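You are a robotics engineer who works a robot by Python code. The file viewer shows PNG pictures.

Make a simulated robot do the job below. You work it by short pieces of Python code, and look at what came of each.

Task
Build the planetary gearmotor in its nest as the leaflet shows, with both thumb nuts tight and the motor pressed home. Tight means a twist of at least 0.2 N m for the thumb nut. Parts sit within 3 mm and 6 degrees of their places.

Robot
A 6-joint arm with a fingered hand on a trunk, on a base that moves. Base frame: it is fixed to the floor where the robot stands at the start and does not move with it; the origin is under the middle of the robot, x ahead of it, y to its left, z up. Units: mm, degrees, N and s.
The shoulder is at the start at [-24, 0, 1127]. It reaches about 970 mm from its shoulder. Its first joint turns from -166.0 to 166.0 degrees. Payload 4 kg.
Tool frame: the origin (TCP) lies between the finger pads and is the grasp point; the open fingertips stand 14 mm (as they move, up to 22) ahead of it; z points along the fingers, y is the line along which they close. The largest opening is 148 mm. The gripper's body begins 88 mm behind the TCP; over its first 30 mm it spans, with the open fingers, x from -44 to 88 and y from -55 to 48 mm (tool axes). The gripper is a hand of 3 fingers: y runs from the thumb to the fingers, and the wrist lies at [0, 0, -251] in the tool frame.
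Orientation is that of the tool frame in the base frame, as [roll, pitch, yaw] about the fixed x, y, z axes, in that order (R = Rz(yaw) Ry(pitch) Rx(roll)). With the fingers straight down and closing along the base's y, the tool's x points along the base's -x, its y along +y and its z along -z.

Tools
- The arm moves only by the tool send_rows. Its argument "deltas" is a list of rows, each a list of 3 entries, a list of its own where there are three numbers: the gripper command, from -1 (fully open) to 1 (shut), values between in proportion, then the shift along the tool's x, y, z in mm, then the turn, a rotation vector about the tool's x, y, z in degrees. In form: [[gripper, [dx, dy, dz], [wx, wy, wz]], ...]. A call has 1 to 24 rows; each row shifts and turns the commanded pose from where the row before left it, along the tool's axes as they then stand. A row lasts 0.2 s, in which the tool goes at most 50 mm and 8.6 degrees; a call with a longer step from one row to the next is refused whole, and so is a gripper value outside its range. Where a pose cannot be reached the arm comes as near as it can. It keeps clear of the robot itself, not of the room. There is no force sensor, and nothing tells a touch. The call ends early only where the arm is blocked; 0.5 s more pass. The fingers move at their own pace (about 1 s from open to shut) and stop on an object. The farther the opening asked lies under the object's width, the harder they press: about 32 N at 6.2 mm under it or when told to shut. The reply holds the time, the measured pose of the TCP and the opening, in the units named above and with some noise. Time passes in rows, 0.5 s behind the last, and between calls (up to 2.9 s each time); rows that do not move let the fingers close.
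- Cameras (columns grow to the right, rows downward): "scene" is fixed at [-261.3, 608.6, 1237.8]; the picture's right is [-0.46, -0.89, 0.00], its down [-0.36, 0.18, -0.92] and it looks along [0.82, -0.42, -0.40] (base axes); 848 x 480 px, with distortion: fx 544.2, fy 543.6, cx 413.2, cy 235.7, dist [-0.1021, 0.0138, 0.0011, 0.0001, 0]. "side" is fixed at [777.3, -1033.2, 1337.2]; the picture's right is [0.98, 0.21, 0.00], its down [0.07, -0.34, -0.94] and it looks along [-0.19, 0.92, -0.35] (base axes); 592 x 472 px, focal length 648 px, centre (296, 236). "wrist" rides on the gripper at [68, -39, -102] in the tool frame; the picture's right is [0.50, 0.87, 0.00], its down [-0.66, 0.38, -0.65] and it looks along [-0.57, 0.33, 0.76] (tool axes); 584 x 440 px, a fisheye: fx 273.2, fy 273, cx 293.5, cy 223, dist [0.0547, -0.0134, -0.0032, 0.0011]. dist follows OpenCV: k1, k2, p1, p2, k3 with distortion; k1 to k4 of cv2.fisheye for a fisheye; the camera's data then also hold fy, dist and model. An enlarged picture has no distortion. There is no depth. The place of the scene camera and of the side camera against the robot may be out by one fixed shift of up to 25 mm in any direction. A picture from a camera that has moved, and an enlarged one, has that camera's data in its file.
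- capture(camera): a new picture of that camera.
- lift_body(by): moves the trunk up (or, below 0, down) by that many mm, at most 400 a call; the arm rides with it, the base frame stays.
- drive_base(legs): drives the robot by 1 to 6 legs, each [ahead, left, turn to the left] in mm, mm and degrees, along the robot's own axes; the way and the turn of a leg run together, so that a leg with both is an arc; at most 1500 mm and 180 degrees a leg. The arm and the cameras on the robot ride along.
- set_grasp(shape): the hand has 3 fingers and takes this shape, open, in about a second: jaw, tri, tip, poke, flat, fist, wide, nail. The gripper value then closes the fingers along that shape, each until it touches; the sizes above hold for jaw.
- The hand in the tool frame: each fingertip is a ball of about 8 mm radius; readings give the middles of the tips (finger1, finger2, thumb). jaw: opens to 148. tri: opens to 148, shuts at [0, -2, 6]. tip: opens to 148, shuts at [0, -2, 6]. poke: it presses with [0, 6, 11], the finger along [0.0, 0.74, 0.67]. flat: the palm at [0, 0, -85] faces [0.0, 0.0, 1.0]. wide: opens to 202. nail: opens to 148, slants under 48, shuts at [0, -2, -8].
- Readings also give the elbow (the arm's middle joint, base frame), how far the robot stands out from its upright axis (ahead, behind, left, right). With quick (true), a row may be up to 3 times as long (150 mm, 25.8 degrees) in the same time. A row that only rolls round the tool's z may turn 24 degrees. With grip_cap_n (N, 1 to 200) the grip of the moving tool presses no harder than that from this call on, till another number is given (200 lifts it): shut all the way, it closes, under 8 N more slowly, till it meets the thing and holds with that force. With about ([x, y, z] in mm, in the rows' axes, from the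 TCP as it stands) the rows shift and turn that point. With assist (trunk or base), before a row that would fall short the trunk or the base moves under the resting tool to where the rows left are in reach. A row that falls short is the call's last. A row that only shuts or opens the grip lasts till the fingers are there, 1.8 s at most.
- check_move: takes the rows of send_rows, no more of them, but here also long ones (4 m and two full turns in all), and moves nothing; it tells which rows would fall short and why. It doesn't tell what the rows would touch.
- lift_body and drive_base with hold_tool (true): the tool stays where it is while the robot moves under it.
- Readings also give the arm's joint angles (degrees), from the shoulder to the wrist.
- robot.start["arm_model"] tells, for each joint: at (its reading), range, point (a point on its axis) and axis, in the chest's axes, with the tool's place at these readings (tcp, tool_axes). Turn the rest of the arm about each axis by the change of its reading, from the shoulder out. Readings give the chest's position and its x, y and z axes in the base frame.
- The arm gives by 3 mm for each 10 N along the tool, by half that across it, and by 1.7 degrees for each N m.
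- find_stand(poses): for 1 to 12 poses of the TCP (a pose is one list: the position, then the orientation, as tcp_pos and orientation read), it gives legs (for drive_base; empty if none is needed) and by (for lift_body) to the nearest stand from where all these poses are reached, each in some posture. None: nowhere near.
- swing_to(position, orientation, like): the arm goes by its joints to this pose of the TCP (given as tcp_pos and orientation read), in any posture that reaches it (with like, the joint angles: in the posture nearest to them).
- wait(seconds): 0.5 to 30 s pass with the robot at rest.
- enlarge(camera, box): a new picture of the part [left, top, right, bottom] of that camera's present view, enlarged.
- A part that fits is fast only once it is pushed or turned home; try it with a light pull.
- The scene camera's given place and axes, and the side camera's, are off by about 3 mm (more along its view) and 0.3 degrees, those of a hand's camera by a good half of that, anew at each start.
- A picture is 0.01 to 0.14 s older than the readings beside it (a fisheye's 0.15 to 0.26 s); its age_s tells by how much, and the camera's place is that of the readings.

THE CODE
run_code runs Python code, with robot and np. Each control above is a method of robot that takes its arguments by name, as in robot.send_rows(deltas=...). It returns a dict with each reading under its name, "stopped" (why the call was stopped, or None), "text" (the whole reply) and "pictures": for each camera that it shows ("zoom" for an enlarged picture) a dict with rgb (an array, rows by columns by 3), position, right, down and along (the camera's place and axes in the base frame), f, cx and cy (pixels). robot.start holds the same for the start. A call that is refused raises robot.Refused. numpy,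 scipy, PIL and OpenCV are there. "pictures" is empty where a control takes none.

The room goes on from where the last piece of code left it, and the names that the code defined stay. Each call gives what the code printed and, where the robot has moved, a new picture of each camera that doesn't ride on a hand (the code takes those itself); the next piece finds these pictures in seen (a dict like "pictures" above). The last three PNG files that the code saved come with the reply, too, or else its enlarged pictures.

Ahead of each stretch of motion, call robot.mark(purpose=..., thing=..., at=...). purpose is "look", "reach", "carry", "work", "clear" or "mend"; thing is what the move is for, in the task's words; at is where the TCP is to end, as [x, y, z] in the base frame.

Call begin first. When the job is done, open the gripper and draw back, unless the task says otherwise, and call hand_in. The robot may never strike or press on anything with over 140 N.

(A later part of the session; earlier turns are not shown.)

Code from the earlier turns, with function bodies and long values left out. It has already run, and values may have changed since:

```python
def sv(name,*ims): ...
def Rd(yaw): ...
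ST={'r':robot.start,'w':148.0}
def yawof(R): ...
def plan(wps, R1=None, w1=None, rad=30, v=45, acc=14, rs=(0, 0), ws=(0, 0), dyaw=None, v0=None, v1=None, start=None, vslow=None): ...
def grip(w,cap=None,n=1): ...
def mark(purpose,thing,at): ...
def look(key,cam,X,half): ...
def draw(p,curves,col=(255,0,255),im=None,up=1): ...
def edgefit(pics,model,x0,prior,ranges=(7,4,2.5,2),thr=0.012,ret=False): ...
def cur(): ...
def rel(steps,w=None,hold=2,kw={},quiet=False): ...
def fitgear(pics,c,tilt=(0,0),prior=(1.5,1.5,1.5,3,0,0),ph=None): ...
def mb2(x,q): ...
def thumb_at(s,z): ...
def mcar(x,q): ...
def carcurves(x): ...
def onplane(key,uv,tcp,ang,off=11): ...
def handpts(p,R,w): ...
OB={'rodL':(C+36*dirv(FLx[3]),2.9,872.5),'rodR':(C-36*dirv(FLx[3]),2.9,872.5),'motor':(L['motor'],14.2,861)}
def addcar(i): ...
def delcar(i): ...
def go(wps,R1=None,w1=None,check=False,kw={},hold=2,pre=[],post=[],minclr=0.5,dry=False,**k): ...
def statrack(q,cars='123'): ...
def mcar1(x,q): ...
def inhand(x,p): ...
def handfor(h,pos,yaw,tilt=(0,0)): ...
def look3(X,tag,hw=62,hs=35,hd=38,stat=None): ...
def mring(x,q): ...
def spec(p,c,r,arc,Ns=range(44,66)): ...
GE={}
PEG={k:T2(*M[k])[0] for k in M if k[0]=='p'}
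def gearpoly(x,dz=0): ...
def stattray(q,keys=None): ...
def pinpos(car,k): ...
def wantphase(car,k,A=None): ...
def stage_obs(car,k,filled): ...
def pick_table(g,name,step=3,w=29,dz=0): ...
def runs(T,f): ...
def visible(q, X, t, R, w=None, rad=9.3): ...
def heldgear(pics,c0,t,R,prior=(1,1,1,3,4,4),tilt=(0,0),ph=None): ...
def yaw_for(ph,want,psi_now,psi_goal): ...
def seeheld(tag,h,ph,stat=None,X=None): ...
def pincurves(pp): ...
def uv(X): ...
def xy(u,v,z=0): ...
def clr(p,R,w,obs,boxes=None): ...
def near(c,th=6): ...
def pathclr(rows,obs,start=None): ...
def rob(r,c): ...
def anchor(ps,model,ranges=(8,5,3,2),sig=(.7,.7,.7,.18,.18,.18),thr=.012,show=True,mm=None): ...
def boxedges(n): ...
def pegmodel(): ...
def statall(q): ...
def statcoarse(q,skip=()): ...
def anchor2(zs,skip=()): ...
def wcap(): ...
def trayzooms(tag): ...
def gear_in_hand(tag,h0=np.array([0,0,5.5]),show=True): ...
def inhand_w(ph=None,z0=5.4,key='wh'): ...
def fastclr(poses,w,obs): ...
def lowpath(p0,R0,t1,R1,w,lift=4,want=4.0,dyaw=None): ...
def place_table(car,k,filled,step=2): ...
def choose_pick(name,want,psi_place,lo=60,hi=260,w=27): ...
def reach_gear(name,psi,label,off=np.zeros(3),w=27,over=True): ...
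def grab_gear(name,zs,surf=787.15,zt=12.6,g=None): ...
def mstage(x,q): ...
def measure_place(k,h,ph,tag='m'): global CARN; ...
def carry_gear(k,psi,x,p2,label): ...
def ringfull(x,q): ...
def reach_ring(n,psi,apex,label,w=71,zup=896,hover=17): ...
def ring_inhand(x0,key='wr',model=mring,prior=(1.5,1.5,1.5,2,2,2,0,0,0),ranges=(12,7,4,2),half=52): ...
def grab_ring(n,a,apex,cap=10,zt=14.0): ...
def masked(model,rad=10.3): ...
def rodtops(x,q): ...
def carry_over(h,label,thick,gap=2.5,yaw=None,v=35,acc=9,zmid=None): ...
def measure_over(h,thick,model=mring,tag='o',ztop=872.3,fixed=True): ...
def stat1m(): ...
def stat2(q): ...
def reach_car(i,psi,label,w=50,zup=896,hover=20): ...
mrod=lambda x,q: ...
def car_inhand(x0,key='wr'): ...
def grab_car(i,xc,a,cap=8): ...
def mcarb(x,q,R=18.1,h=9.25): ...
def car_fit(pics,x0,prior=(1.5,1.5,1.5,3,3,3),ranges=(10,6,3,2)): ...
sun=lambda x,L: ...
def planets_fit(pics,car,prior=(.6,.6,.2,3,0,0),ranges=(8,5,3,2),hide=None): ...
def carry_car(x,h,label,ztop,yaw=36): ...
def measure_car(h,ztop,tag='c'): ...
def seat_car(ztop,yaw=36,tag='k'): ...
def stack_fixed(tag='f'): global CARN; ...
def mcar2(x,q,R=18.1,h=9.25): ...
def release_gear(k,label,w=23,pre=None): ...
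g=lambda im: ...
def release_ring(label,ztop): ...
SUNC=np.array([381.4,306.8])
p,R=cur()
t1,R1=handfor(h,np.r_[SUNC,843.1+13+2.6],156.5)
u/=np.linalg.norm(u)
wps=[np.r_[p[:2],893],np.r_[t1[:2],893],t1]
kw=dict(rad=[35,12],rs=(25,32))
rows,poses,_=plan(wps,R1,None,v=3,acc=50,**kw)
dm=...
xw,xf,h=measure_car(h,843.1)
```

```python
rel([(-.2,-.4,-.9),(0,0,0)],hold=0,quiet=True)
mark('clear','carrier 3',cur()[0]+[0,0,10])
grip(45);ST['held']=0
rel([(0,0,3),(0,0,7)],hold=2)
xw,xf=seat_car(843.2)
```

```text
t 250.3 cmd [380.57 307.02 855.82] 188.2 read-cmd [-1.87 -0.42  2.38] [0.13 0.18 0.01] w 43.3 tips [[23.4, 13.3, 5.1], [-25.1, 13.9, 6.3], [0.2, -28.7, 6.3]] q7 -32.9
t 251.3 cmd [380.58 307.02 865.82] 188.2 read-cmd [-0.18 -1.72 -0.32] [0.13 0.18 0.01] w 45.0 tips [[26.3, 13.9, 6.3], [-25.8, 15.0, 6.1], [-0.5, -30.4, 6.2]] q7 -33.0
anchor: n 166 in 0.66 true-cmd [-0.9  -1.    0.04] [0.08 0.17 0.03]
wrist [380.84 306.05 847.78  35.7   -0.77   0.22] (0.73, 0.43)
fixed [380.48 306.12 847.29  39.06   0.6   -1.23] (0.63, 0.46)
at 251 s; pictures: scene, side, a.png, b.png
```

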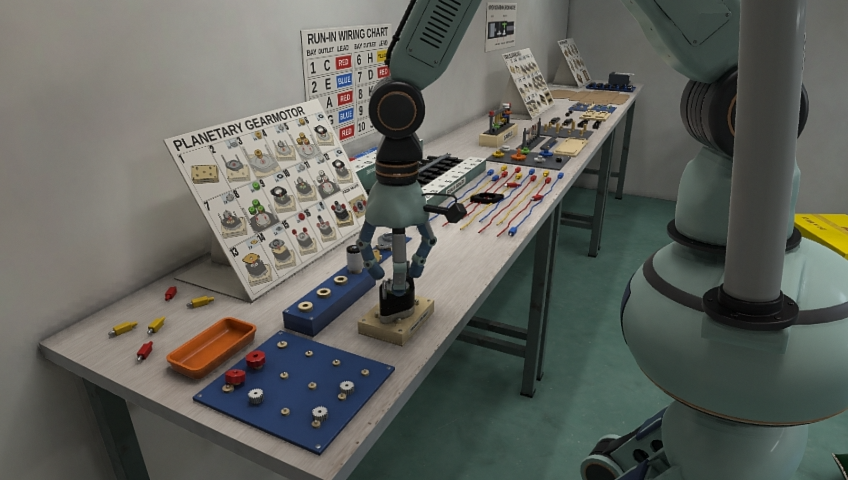

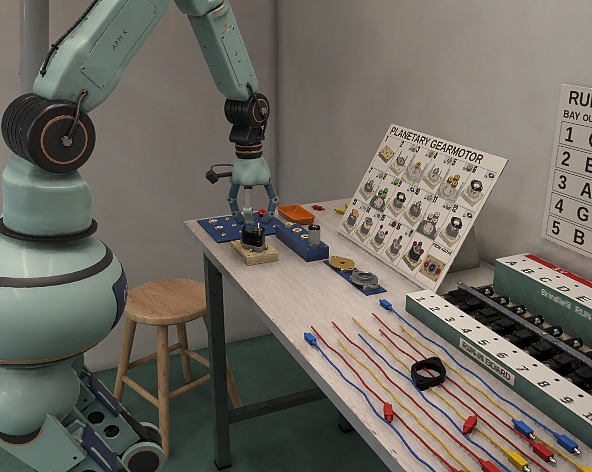

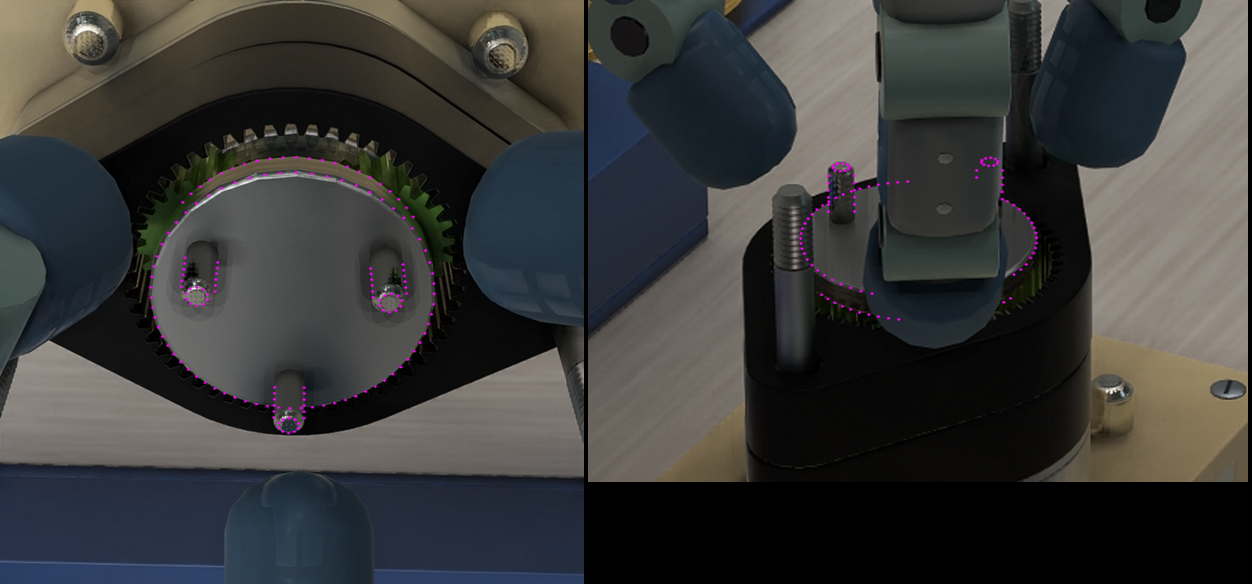

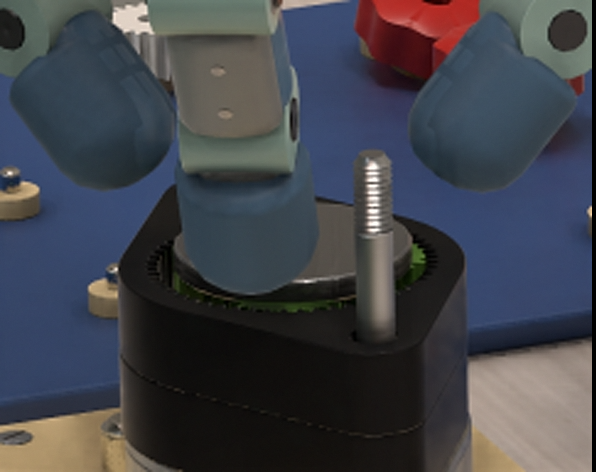

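```python
CARN=np.r_[380.8,306.15,847.4,36.0,0,0];ST['filled']=[]
OB['car3n']=(CARN[:3].copy(),18.2,847.6)
for n,k,ps in(('W2',2,175),('W3',1,188)): print(choose_pick(n,wantphase(CARN,k),ps))
psi=choose_pick('W1',wantphase(CARN,0),125);print(psi)
zs,a=reach_gear('W1',psi,'white planet gear 1')
x,s=fitgear(a,GE['W1'][:3]);print(x,s,GE['W1'])
xr_,xc_=stack_fixed()
sv('a.png',draw(a,[gearpoly(x)]),zs[0]['rgb'])
```

```text
W2 [(np.float64(60.5), np.float64(-3.5)), (np.float64(77.6), np.float64(-0.9)), (np.float64(94.8), np.float64(3.0)), (np.float64(111.9), np.float64(4.1)), (np.float64(129.1), np.float64(0.1)), (np.float64(146.2), np.float64(-3.0)), (np.float64(163.4), np.float64(-4.6)), (np.float64(180.5), np.float64(-3.5)), (np.float64(197.6), np.float64(-0.9)), (np.float64(214.8), np.float64(3.0)), (np.float64(231.9), np.float64(4.1)), (np.float64(249.1), np.float64(0.1))]
214.8
W3 [(np.float64(62.1), np.float64(-3.7)), (np.float64(79.2), np.float64(-2.0)), (np.float64(96.4), np.float64(1.4)), (np.float64(113.5), np.float64(5.3)), (np.float64(130.7), np.float64(1.7)), (np.float64(147.8), np.float64(-1.7)), (np.float64(165.0), np.float64(-3.6)), (np.float64(182.1), np.float64(-3.7)), (np.float64(199.2), np.float64(-2.0)), (np.float64(216.4), np.float64(1.4)), (np.float64(233.5), np.float64(5.3)), (np.float64(250.7), np.float64(1.7))]
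233.5
W1 [(np.float64(61.1), np.float64(-2.7)), (np.float64(78.2), np.float64(4.7)), (np.float64(95.4), np.float64(14.4)), (np.float64(112.5), np.float64(11.3)), (np.float64(129.7), np.float64(8.2)), (np.float64(146.8), np.float64(-0.4)), (np.float64(164.0), np.float64(-4.6)), (np.float64(181.1), np.float64(-2.7)), (np.float64(198.2), np.float64(4.7)), (np.float64(215.4), np.float64(14.4)), (np.float64(232.5), np.float64(11.3)), (np.float64(249.7), np.float64(8.2))]
129.7
clearance {'rodL': 5.1, 'rodR': 4.7}
15 rows; t 254.5 cmd [286.55 545.36 815.3 ] 129.7 read-cmd [-0.65 -0.36  1.2 ] [0.08 0.06 0.1 ] w 26.3 tips [[18.7, 10.7, 5.7], [-17.1, 10.7, 6.4], [0.0, -20.1, 5.6]] q7 40.6
anchor: n 363 in 1.0 true-cmd [-0.27 -0.67  1.51] [ 0.07 -0.12  0.19]
[286.74 545.35 799.89  14.02   0.     0.  ] (0.98, 0.13) [286.55 545.36 800.1   13.93   0.     0.  ]
rods [380.84 306.67 816.82 125.63] (0.84, 0.45)
carrier [381.01 306.14 847.1   36.16] (0.6, 0.57)
at 255 s; pictures: scene, side, b.png, a.png
```

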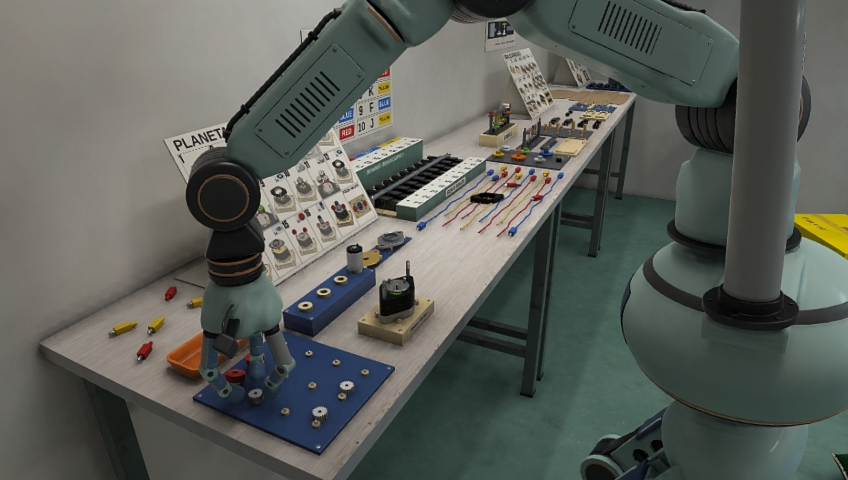

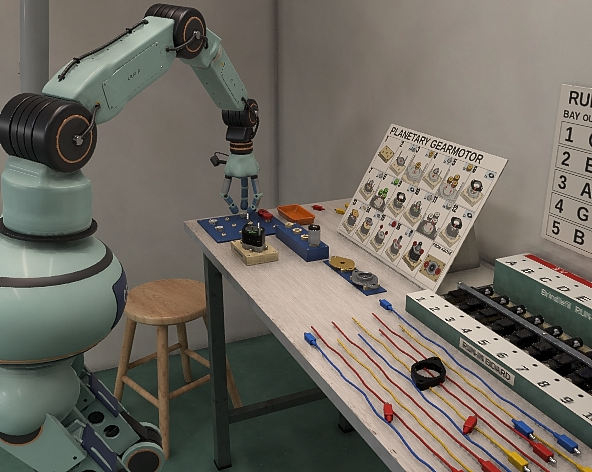

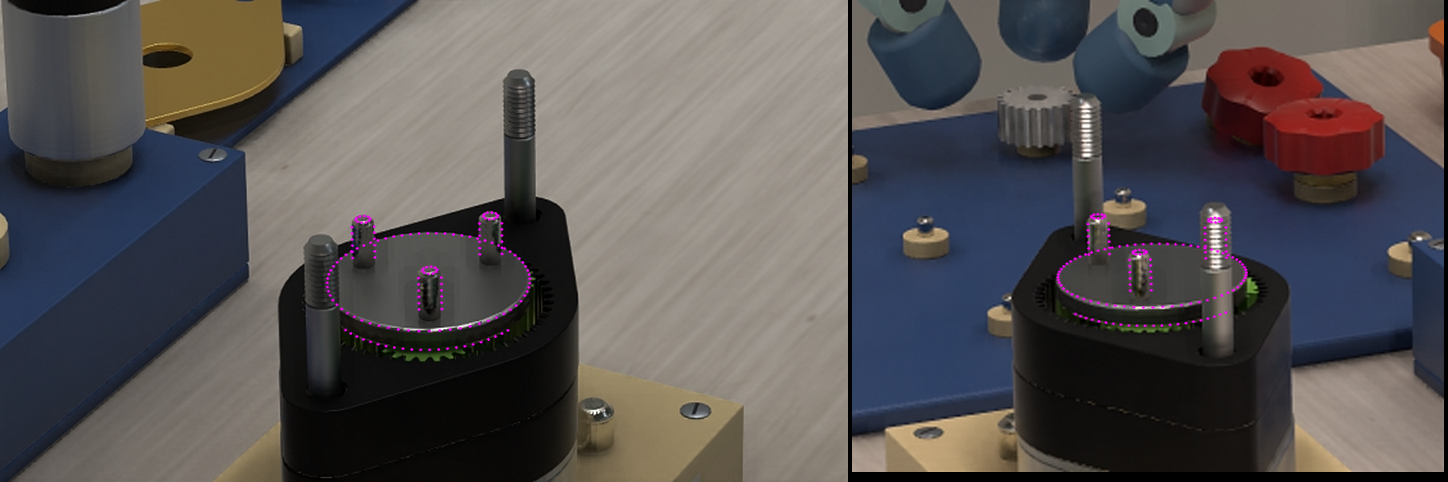

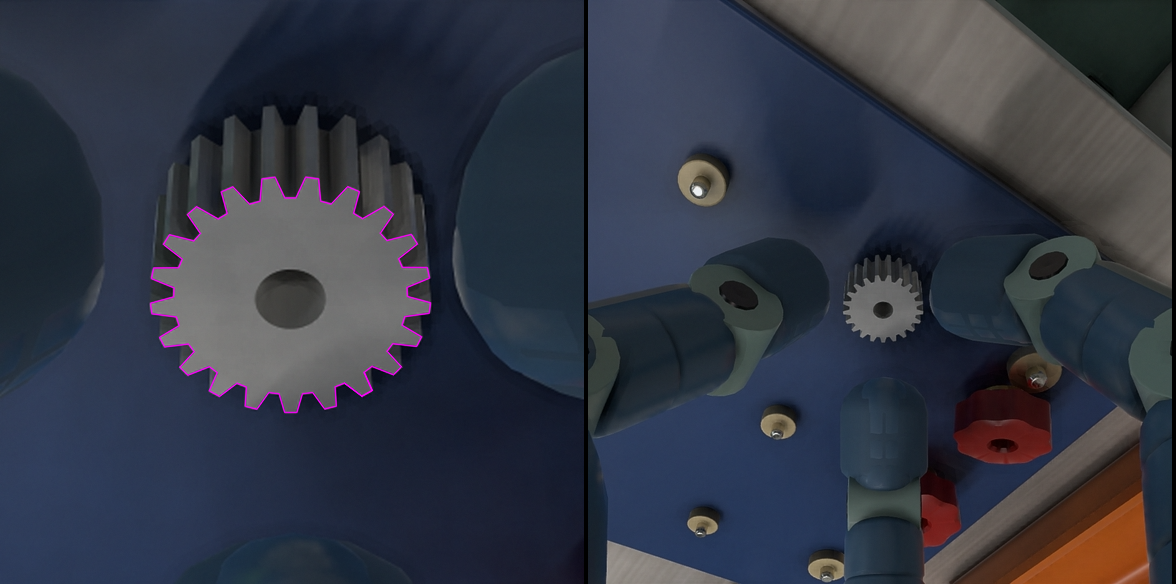

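```python
nb1=look('nB1','wrist',[335,560,797],24);na1=look('nA1','wrist',[357,530,800],24)
CARN[:4]=[380.95,306.15,847.25,36.1]
p2,x=grab_gear('W1',zs,surf=791.15,zt=13.0)
PEG['pW1']=np.r_[286.6,545.4,794.6];OB['pW1']=(PEG['pW1'],2,794.7);OB['pW1b']=(PEG['pW1'],5.1,791)
b=look('sp','scene',cur()[0]-[0,0,8],30)
sv('a.png',draw(p2,[gearpoly(x)]),draw(b,[gearpoly(x)])[:,130:730]);sv('b.png',nb1['rgb'],na1['rgb'])
```

```text
t 255.5 cmd [286.55 545.36 804.15] 129.9 read-cmd [-0.65 -0.06  0.15] [-0.06  0.26 -0.09] w 26.3 tips [[18.7, 10.7, 5.7], [-17.1, 10.7, 6.4], [0.0, -20.1, 5.6]] q7 40.6
t 256.6 cmd [286.55 545.36 804.15] 129.9 read-cmd [-0.95 -0.16  0.05] [-0.06  0.26 -0.09] w 11.2 tips [[12.4, 6.9, 5.2], [-14.1, 6.9, 5.5], [-0.2, -11.6, 6.1]] q7 40.6
t 258.0 cmd [286.55 545.36 811.65] 129.9 read-cmd [-0.85  0.74 -0.75] [ 0.01  0.19 -0.09] w 11.3 tips [[12.5, 7.1, 4.8], [-14.1, 6.9, 5.5], [-0.2, -11.6, 6.1]] q7 40.6
in hand [0.24 2.32 3.36] on plane [-1.07  3.12] tilt [0.7  0.91] ph 10.9 (1.0, 0.07)
at 258 s; pictures: scene, side, a.png, b.png
```

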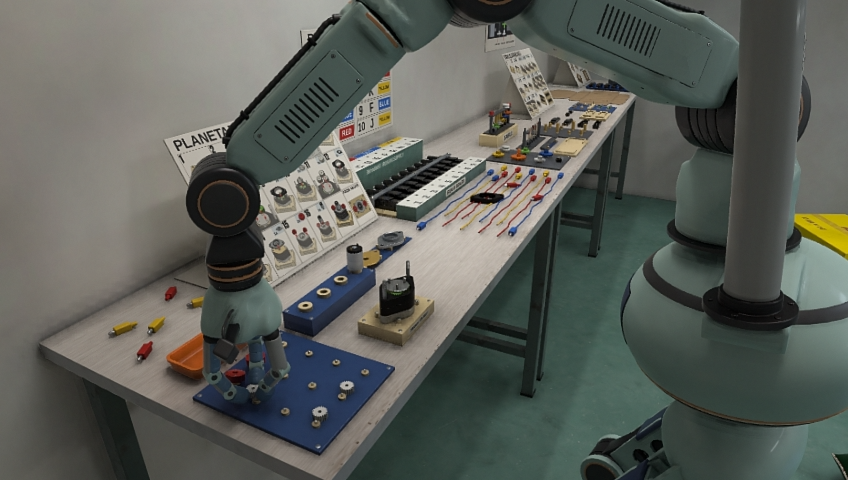

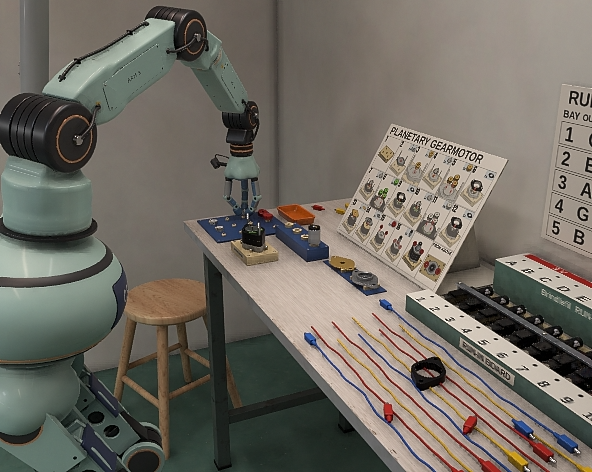

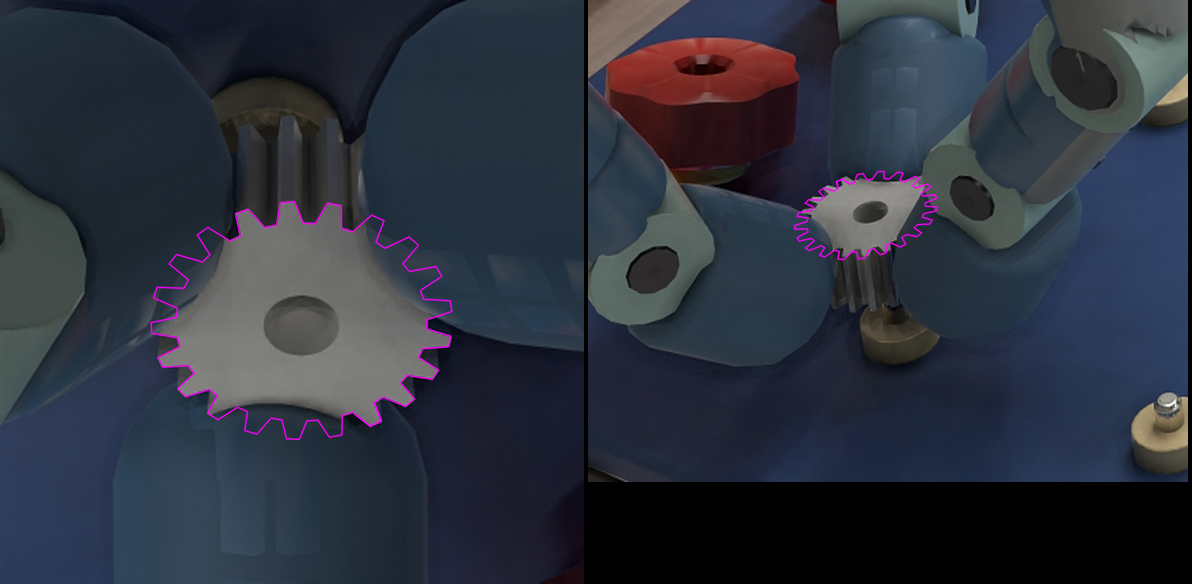

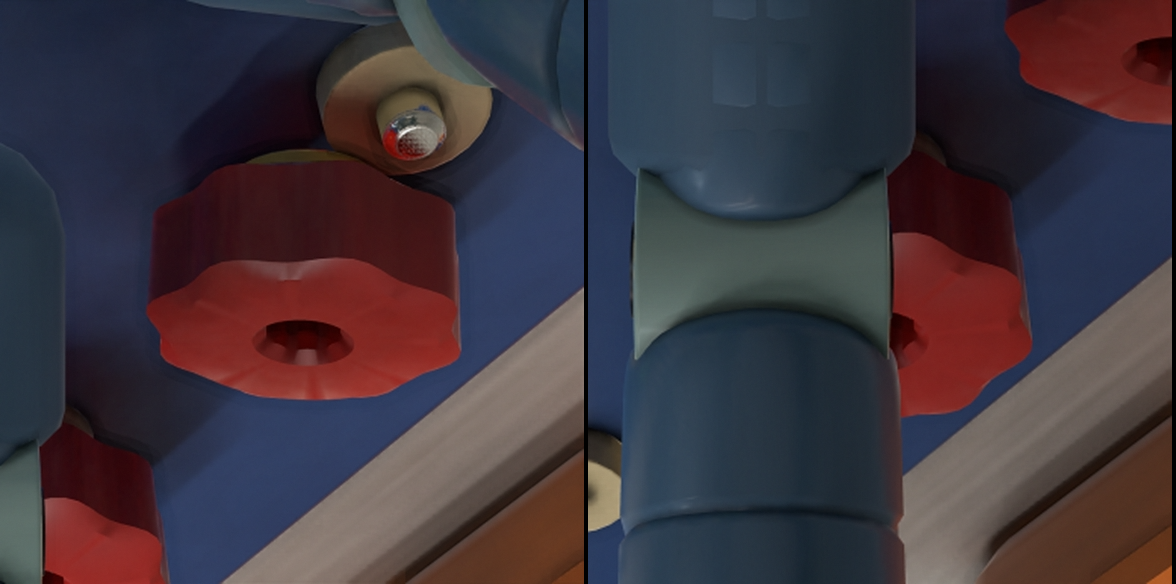

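```python
x,h,d=carry_gear(0,124,x,p2,'white planet gear 1')
```

```text
phase error left 2.6
low path: clearance 6.4 length 339 from 69
clearance {'rodL': 5.8}
21 rows; t 262.2 cmd [389.83 312.43 871.81] 125.5 read-cmd [-1.93 -0.63 -0.61] [-0.13 -0.01  0.03] w 11.4 tips [[12.8, 8.0, 5.7], [-11.5, 6.8, 4.5], [-0.2, -11.6, 6.1]] q7 29.2
anchor: n 171 in 0.78 true-cmd [ 0.08 -1.03  0.42] [-0.2  -0.15  0.09]
carrier(w) [381.33 306.33 847.25  36.91] (0.73, 0.5)
carrier(all) [381.12 306.16 847.25  35.84] (0.57, 0.56)
in hand [0.75 2.56 3.27] on plane [-0.61  3.4 ] tilt [-1.26 -0.65] ph 7.0 (0.98, 0.04)
bottom-pin top [-0.14 -0.83  3.71] phase 7.0 want 8.7
at 262 s; pictures: scene, side, a.png
```

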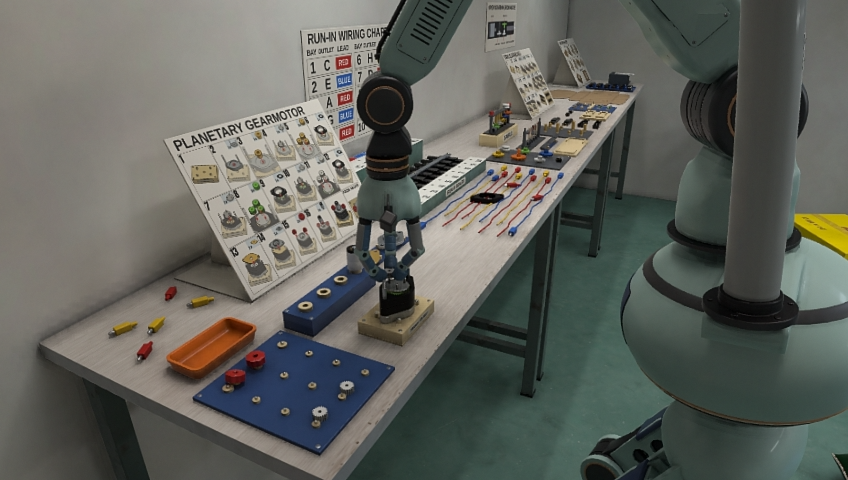

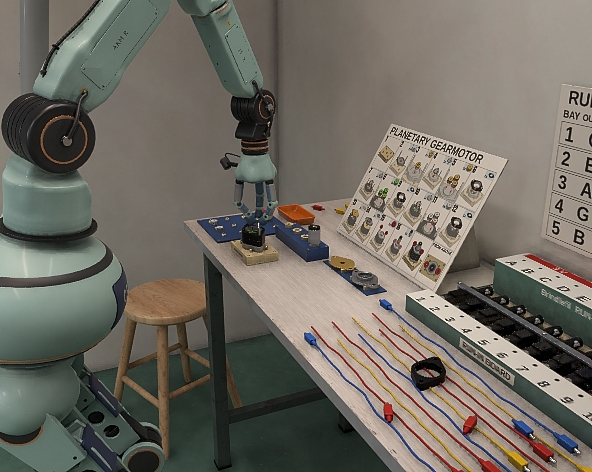

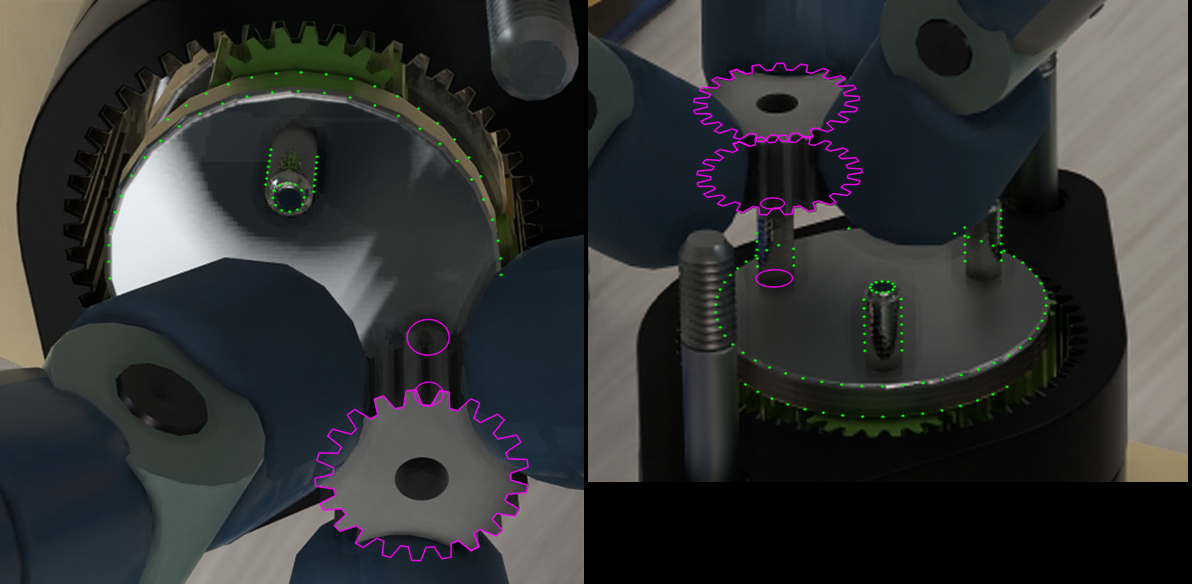

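```python
mark('carry','white planet gear 1',cur()[0]+[0,.8,-10])
rel([(.1,.75,-1.2),(0,0,-1.9),(0,0,-1.6),(0,0,-2),(0,0,-2.2)])
x,h,d=measure_place(0,h,x[3])
```

```text
t 263.7 cmd [389.93 313.18 862.91] 125.5 read-cmd [-0.93  0.92 -0.71] [-0.13 -0.01  0.03] w 11.4 tips [[12.8, 8.0, 5.7], [-11.5, 6.8, 4.5], [-0.2, -11.6, 6.1]] q7 29.6
anchor: n 185 in 0.77 true-cmd [ 0.35  0.14 -0.36] [-0.19 -0.08  0.04]
carrier(w) [381.14 306.48 847.25  35.54] (0.63, 0.3)
carrier(all) [381.15 306.8  847.25  36.83] (0.58, 0.51)
in hand [0.7  2.57 3.28] on plane [-0.65  3.41] tilt [-1.31 -0.76] ph 6.7 (0.96, 0.03)
bottom-pin top [ 0.33  0.68 -5.98] phase 6.7 want 9.0
at 264 s; pictures: scene, side, a.png
```

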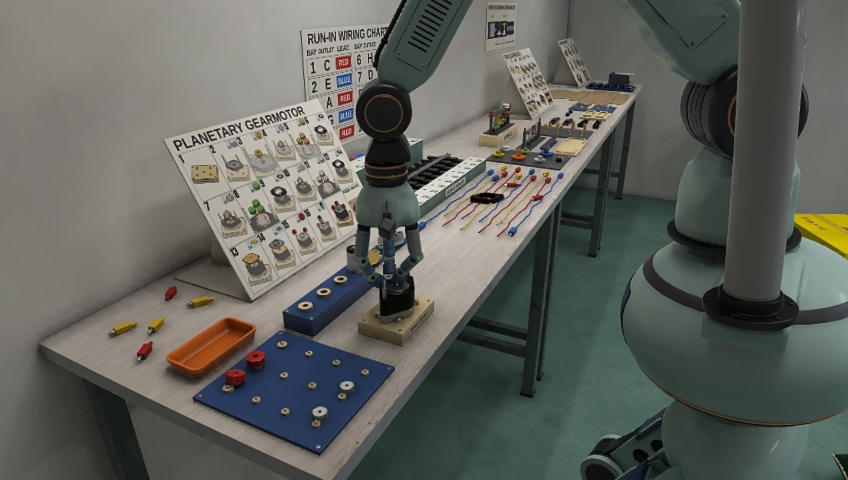

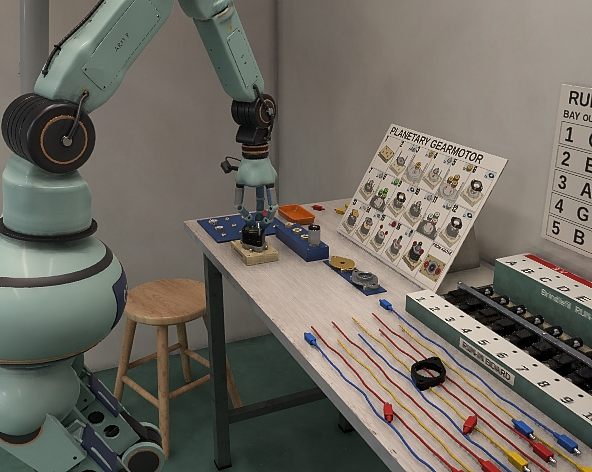

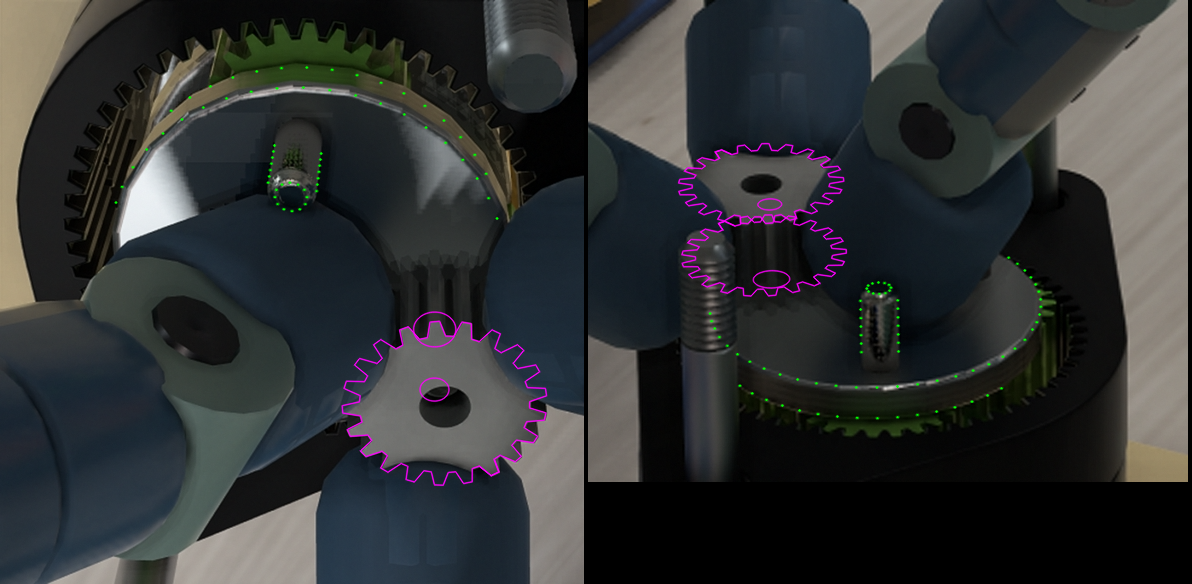

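```python
ac,b,c_=release_gear(0,'white planet gear 1',w=24,pre=[(-.2,-.3,-.9)])
mm=masked(mstage);xc,s=edgefit([ac,b,c_],mm,CARN,[.5,.5,0,2,0,0],ranges=(8,5,3,2));print(xc,s)
for n in('W2','W3'):
    o={k:v for k,v in OB.items() if k!=n}
    print(n,[(psi,round(float(min(clr(GE[n][:3]+[0,0,5.2],Rd(psi),25,o).values())),1),round(float(min(clr(GE[n][:3]+[0,0,5.2],Rd(psi),13,o).values())),1)) for psi in range(95,126,5)])
```

```text
t 265.7 cmd [389.73 312.88 862.01] 125.5 read-cmd [-2.03  0.52 -1.21] [-0.13 -0.01  0.03] w 27.9 tips [[17.1, 10.7, 6.5], [-17.5, 9.7, 4.8], [0.1, -22.9, 5.6]] q7 29.8
t 266.7 cmd [389.73 312.88 872.01] 125.5 read-cmd [-0.13  1.22 -2.21] [-0.13 -0.01  0.03] w 25.5 tips [[17.1, 10.7, 6.5], [-17.5, 9.7, 4.8], [0.1, -19.9, 6.0]] q7 29.3
anchor: n 191 in 0.8 true-cmd [ 0.36 -0.03 -1.07] [-0.13 -0.02  0.07]
[380.89 306.95 847.25  37.38   0.     0.  ] (0.55, 0.56)
W2 [(95, 2.4, -0.4), (100, 3.6, 0.5), (105, 4.8, 1.5), (110, 3.9, 0.8), (115, 2.7, -0.2), (120, 1.5, -1.1), (125, 0.4, -2.0)]
W3 [(95, 0.5, -2.2), (100, 1.6, -1.3), (105, 2.7, -0.4), (110, 3.8, 0.6), (115, 4.6, 1.2), (120, 3.5, 0.3), (125, 2.3, -0.7)]
at 267 s; pictures: scene, side, a.png
```

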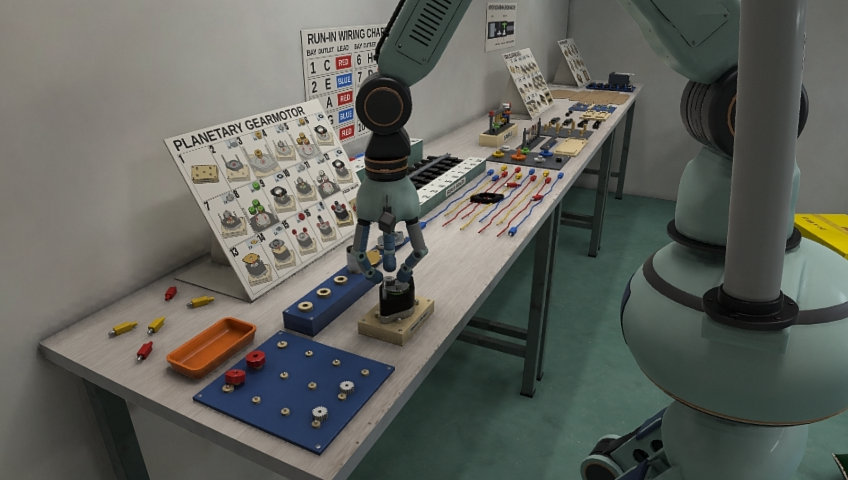

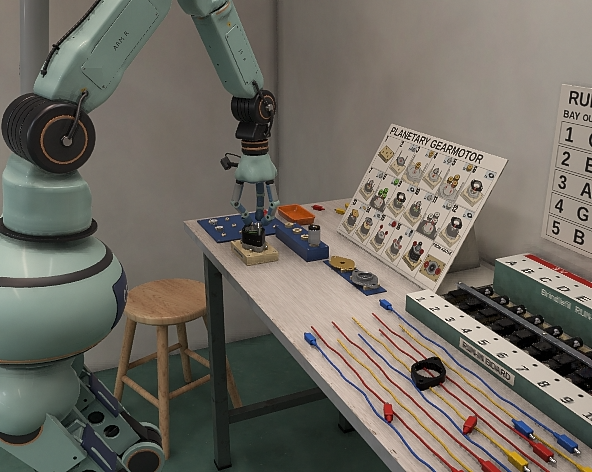

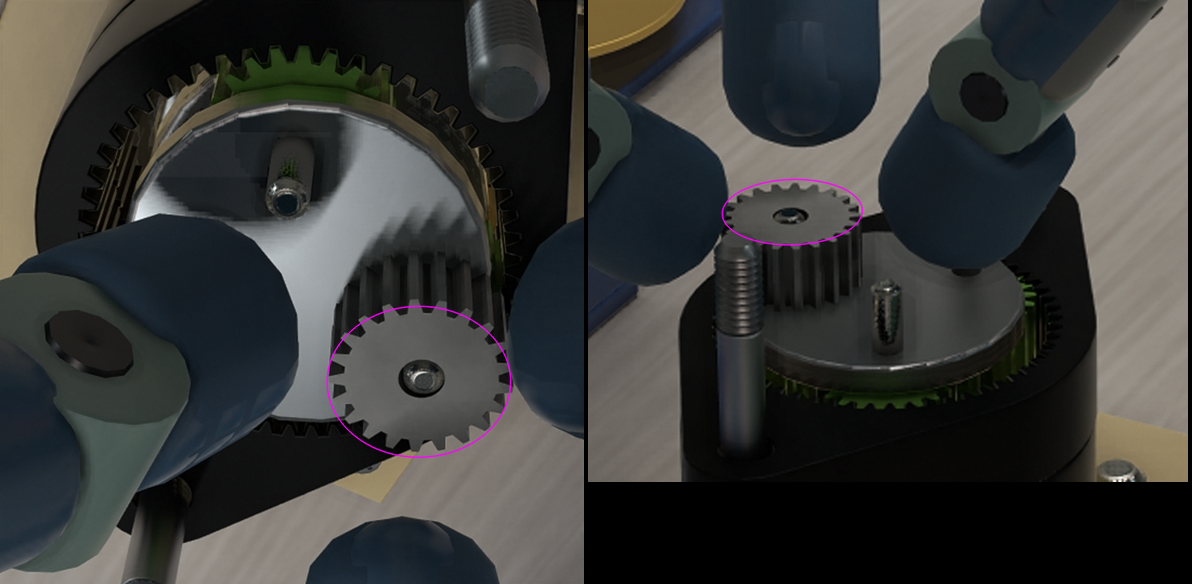

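```python
CARN=xc.copy()
zs,a=reach_gear('W2',106,'white planet gear 2',w=27.5)
x,s=fitgear(a,GE['W2'][:3]);print(x,s,GE['W2'])
xr_,xc_=stack_fixed()
sv('a.png',draw(a,[gearpoly(x)]),zs[0]['rgb'])
```

```text
clearance {'rodL': 5.8}
12 rows; t 269.2 cmd [255.65 436.77 811.4 ] 106.0 read-cmd [-0.55  2.53  0.9 ] [ 0.04  0.22 -0.  ] w 27.7 tips [[17.6, 10.0, 6.3], [-17.9, 11.5, 5.8], [-1.0, -20.2, 6.0]] q7 68.7
anchor: n 262 in 0.98 true-cmd [0.05 1.09 1.44] [-0.06  0.19  0.08]
[255.75 436.8  796.23  14.89   0.     0.  ] (0.93, 0.13) [255.65 436.77 796.2   14.76   0.     0.  ]
rods [380.83 306.68 816.82 125.64] (0.91, 0.27)
carrier [380.76 306.97 847.1   38.48] (0.51, 0.71)
at 269 s; pictures: scene, side, b.png, a.png
```

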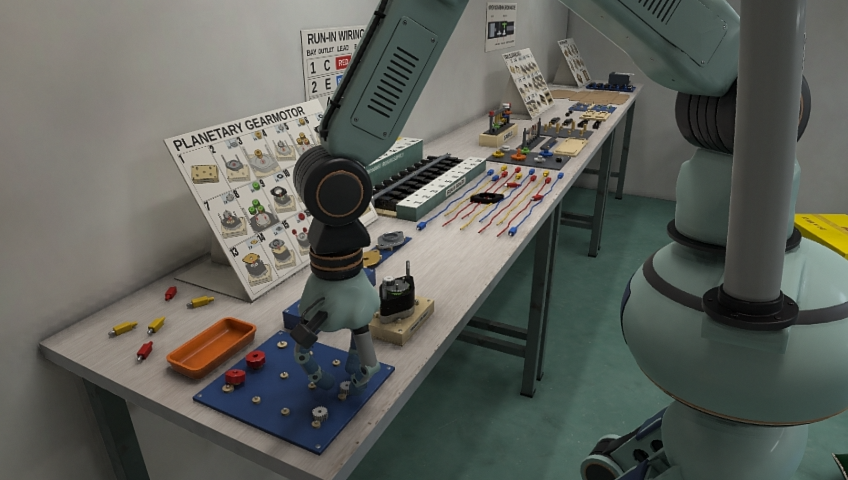

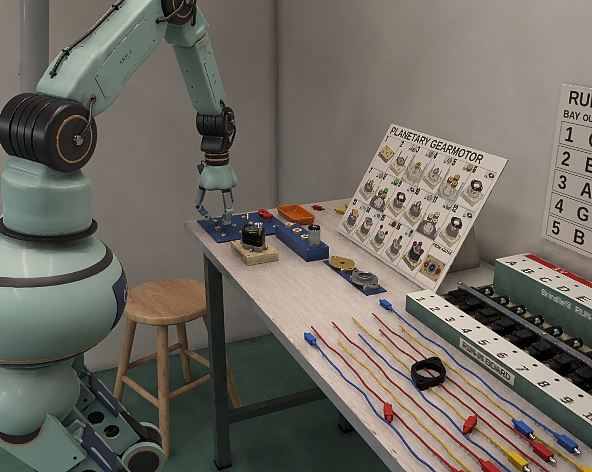

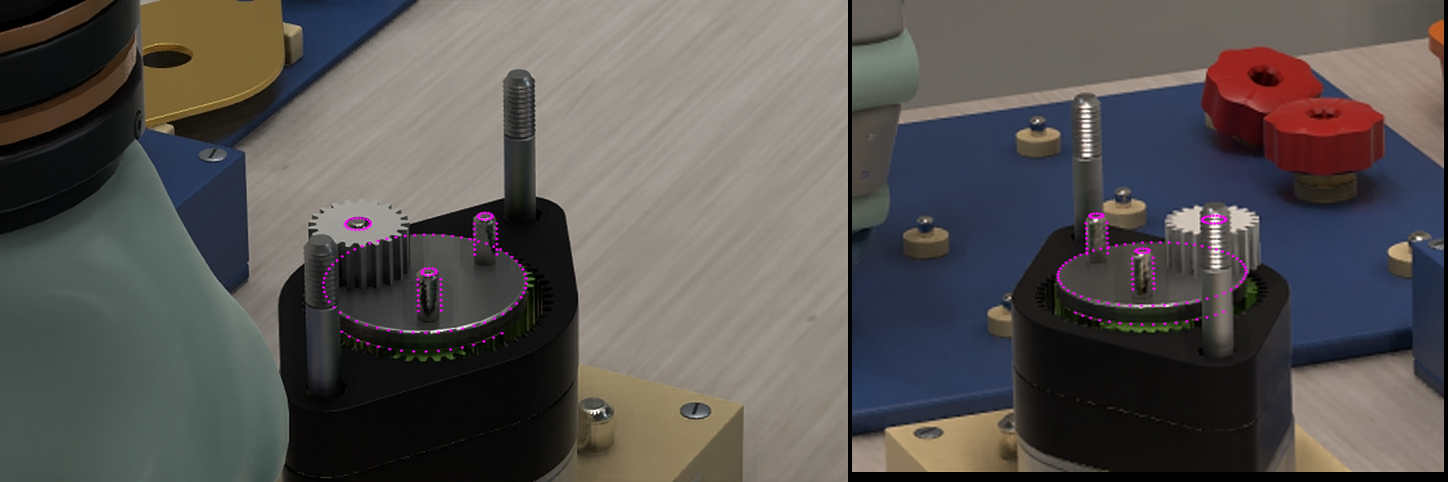

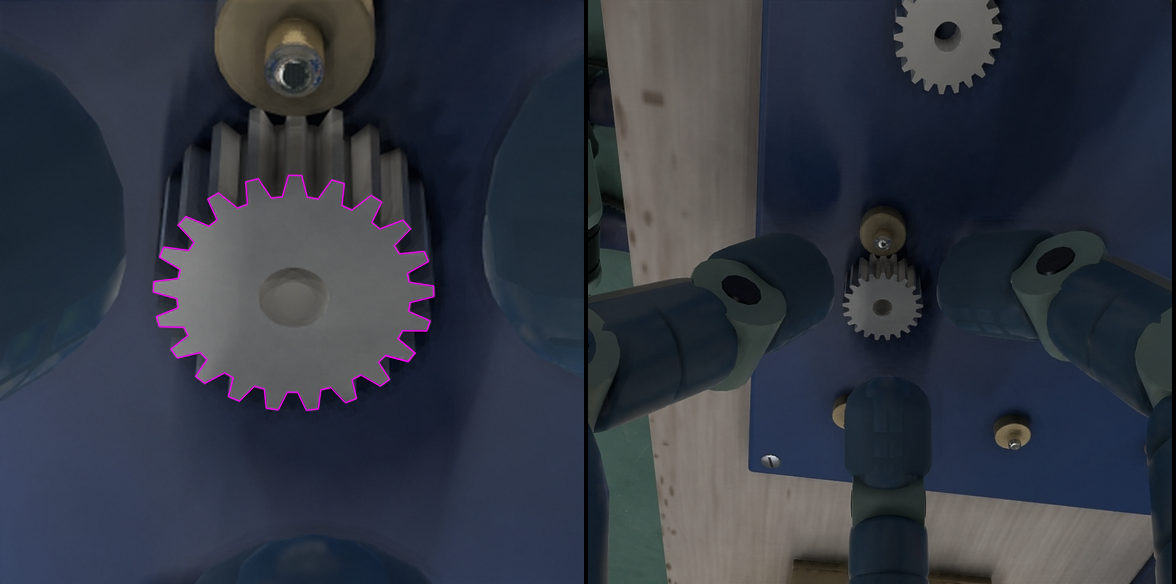

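```python
CARN[:4]=[380.85,306.95,847.2,38.0]
p2,x=grab_gear('W2',zs)
b=look('sp','scene',cur()[0]-[0,0,8],30)
sv('a.png',draw(p2,[gearpoly(x)]),draw(b,[gearpoly(x)])[:,130:730])
```

```text
t 270.3 cmd [255.65 436.77 799.75] 106.1 read-cmd [-1.55 -0.77  0.85] [ 0.22 -0.04 -0.08] w 28.2 tips [[17.5, 11.3, 5.4], [-17.9, 11.1, 5.0], [0.3, -20.3, 5.1]] q7 69.1
t 271.0 cmd [255.65 436.77 799.75] 106.1 read-cmd [-1.25  0.33  1.05] [ 0.2   0.06 -0.08] w 9.9 tips [[13.2, 6.6, 7.0], [-13.4, 8.3, 6.7], [0.7, -13.8, 6.9]] q7 68.7
t 272.3 cmd [255.65 436.77 807.25] 106.1 read-cmd [-3.35 -0.87 -1.85] [0.1  0.03 0.02] w 12.7 tips [[11.1, 6.7, 5.6], [-10.9, 7.3, 4.8], [-0.5, -12.8, 5.5]] q7 69.0
in hand [0.1  0.8  5.45] on plane [0.13 0.78] tilt [-0.52  1.21] ph 15.8 (0.86, 0.2)
at 272 s; pictures: scene, side, a.png
```

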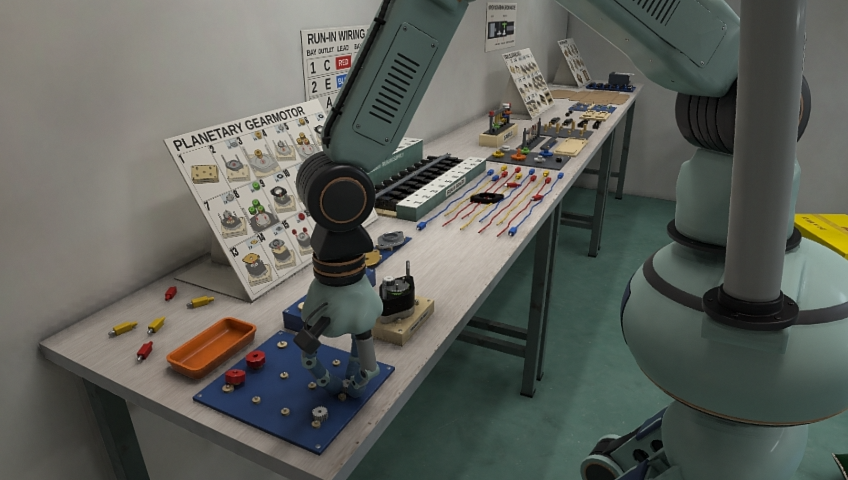

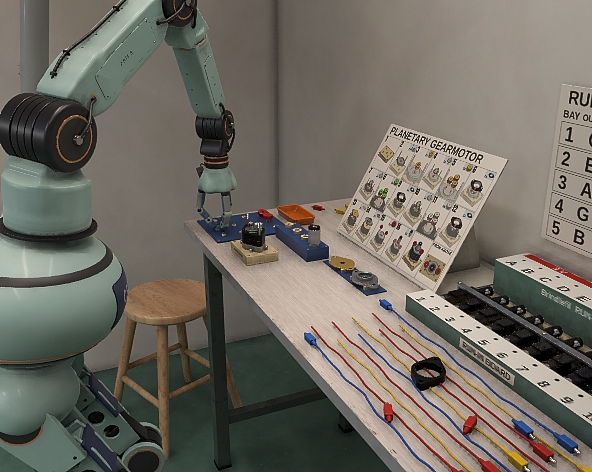

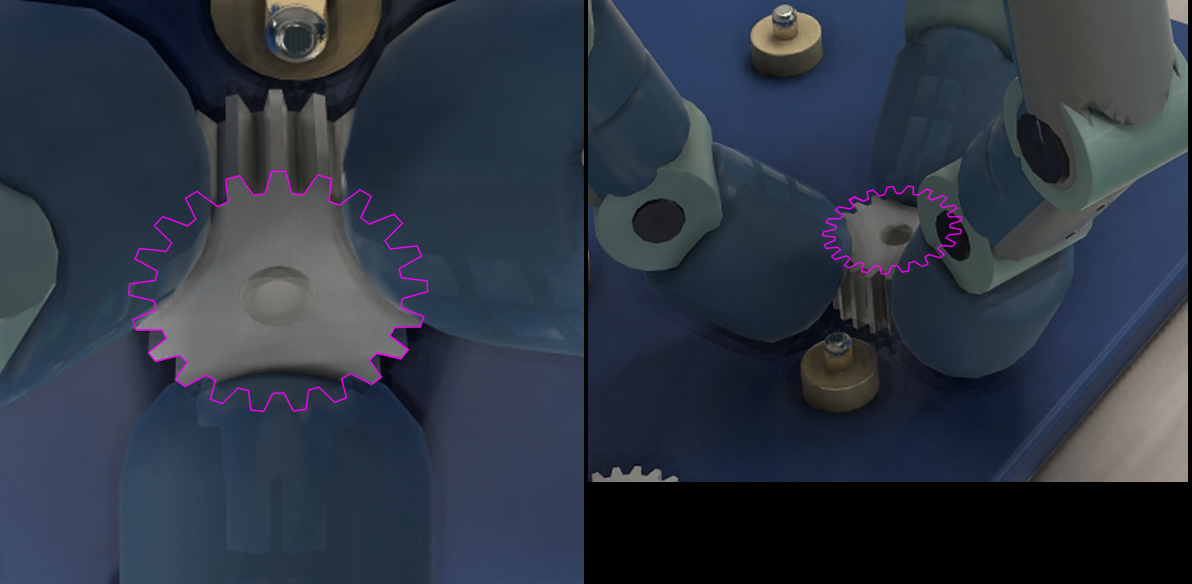

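```python
x[4:6]*=.5
x,h,d=carry_gear(2,175,x,p2,'white planet gear 2')
```

```text
phase error left 5.6
low path: clearance 4.0 length 280 from 162
clearance {'rodL': 3.8, 'pW2': 3.7, 'pW2b': 4.0}
19 rows; t 276.2 cmd [382.74 293.03 873.85] 176.5 read-cmd [ 1.76 -0.93 -1.75] [-0.03 -0.12 -0.5 ] w 12.4 tips [[11.1, 6.7, 5.6], [-12.5, 5.9, 6.1], [-0.6, -14.2, 6.1]] q7 -25.5
anchor: n 150 in 0.67 true-cmd [ 2.   -1.47 -1.04] [-0.09 -0.22 -0.31]
carrier(w) [380.47 307.07 847.2   37.78] (0.49, 0.57)
carrier(all) [380.49 307.08 847.2   37.68] (0.52, 0.56)
in hand [-0.03  0.51  5.81] on plane [0.22 0.36] tilt [-0.35  0.67] ph 14.9 (0.98, 0.09)
bottom-pin top [ 2.47 -1.95  1.8 ] phase 14.9 want 6.5
at 276 s; pictures: scene, side, a.png
```

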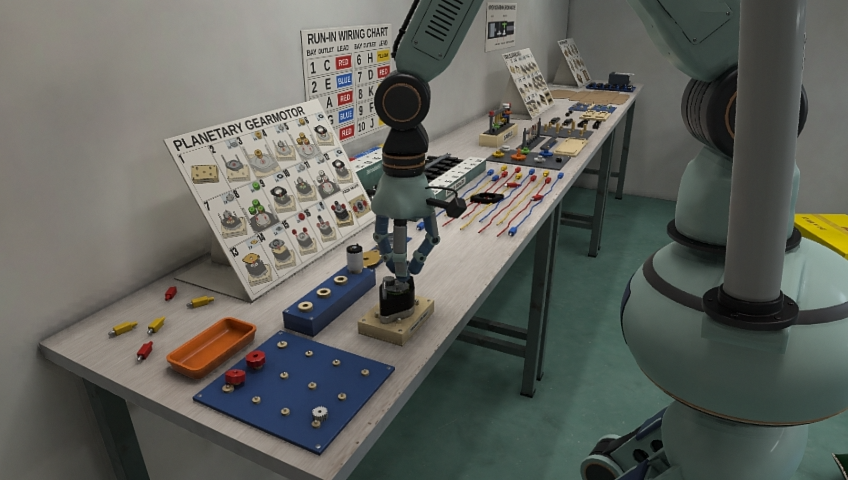

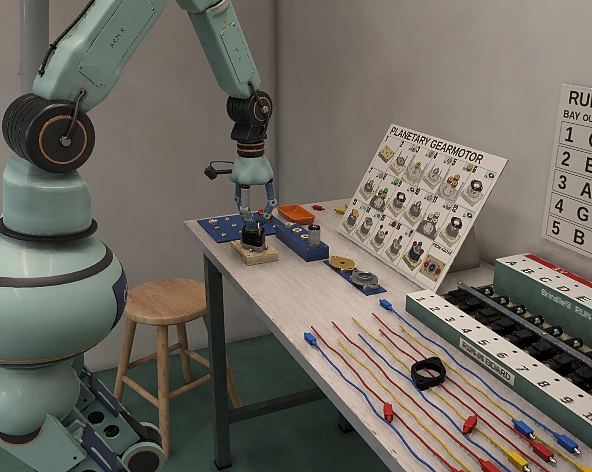

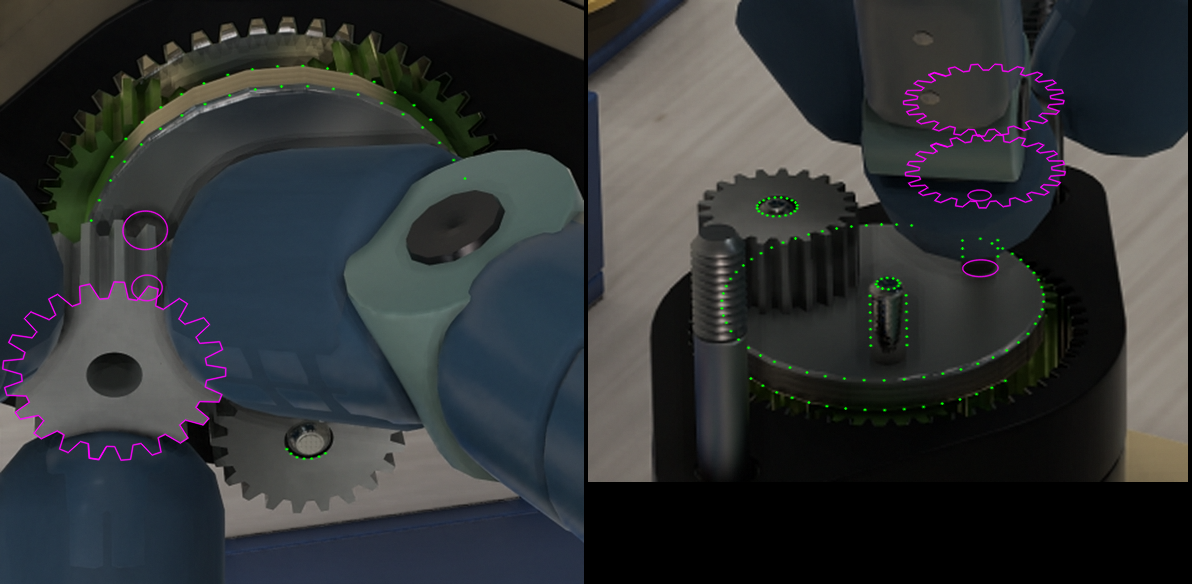

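```python
mark('carry','white planet gear 2',cur()[0]+[-2.4,1.8,-7.5])
rel([(-1.3,1.0,0,-.5),(-1.0,.7,-.4,-.5)])
x,h,d=measure_place(2,h,x[3]-1)
```

```text
t 277.2 cmd [380.44 294.73 873.45] 175.5 read-cmd [ 0.76 -0.93 -0.95] [-0.03 -0.12 -0.2 ] w 12.1 tips [[11.1, 6.7, 5.6], [-12.1, 6.8, 6.8], [-0.6, -14.2, 6.1]] q7 -24.0
anchor: n 145 in 0.66 true-cmd [ 1.69 -1.   -0.55] [-0.03 -0.21 -0.15]
carrier(w) [380.65 307.04 847.2   37.26] (0.61, 0.62)
carrier(all) [380.63 306.99 847.2   37.51] (0.54, 0.64)
in hand [-0.    0.49  5.76] on plane [0.23 0.36] tilt [-0.43  0.64] ph 14.0 (1.0, 0.06)
bottom-pin top [-0.25  0.26  1.93] phase 14.0 want 7.1
at 277 s; pictures: scene, side, a.png
```

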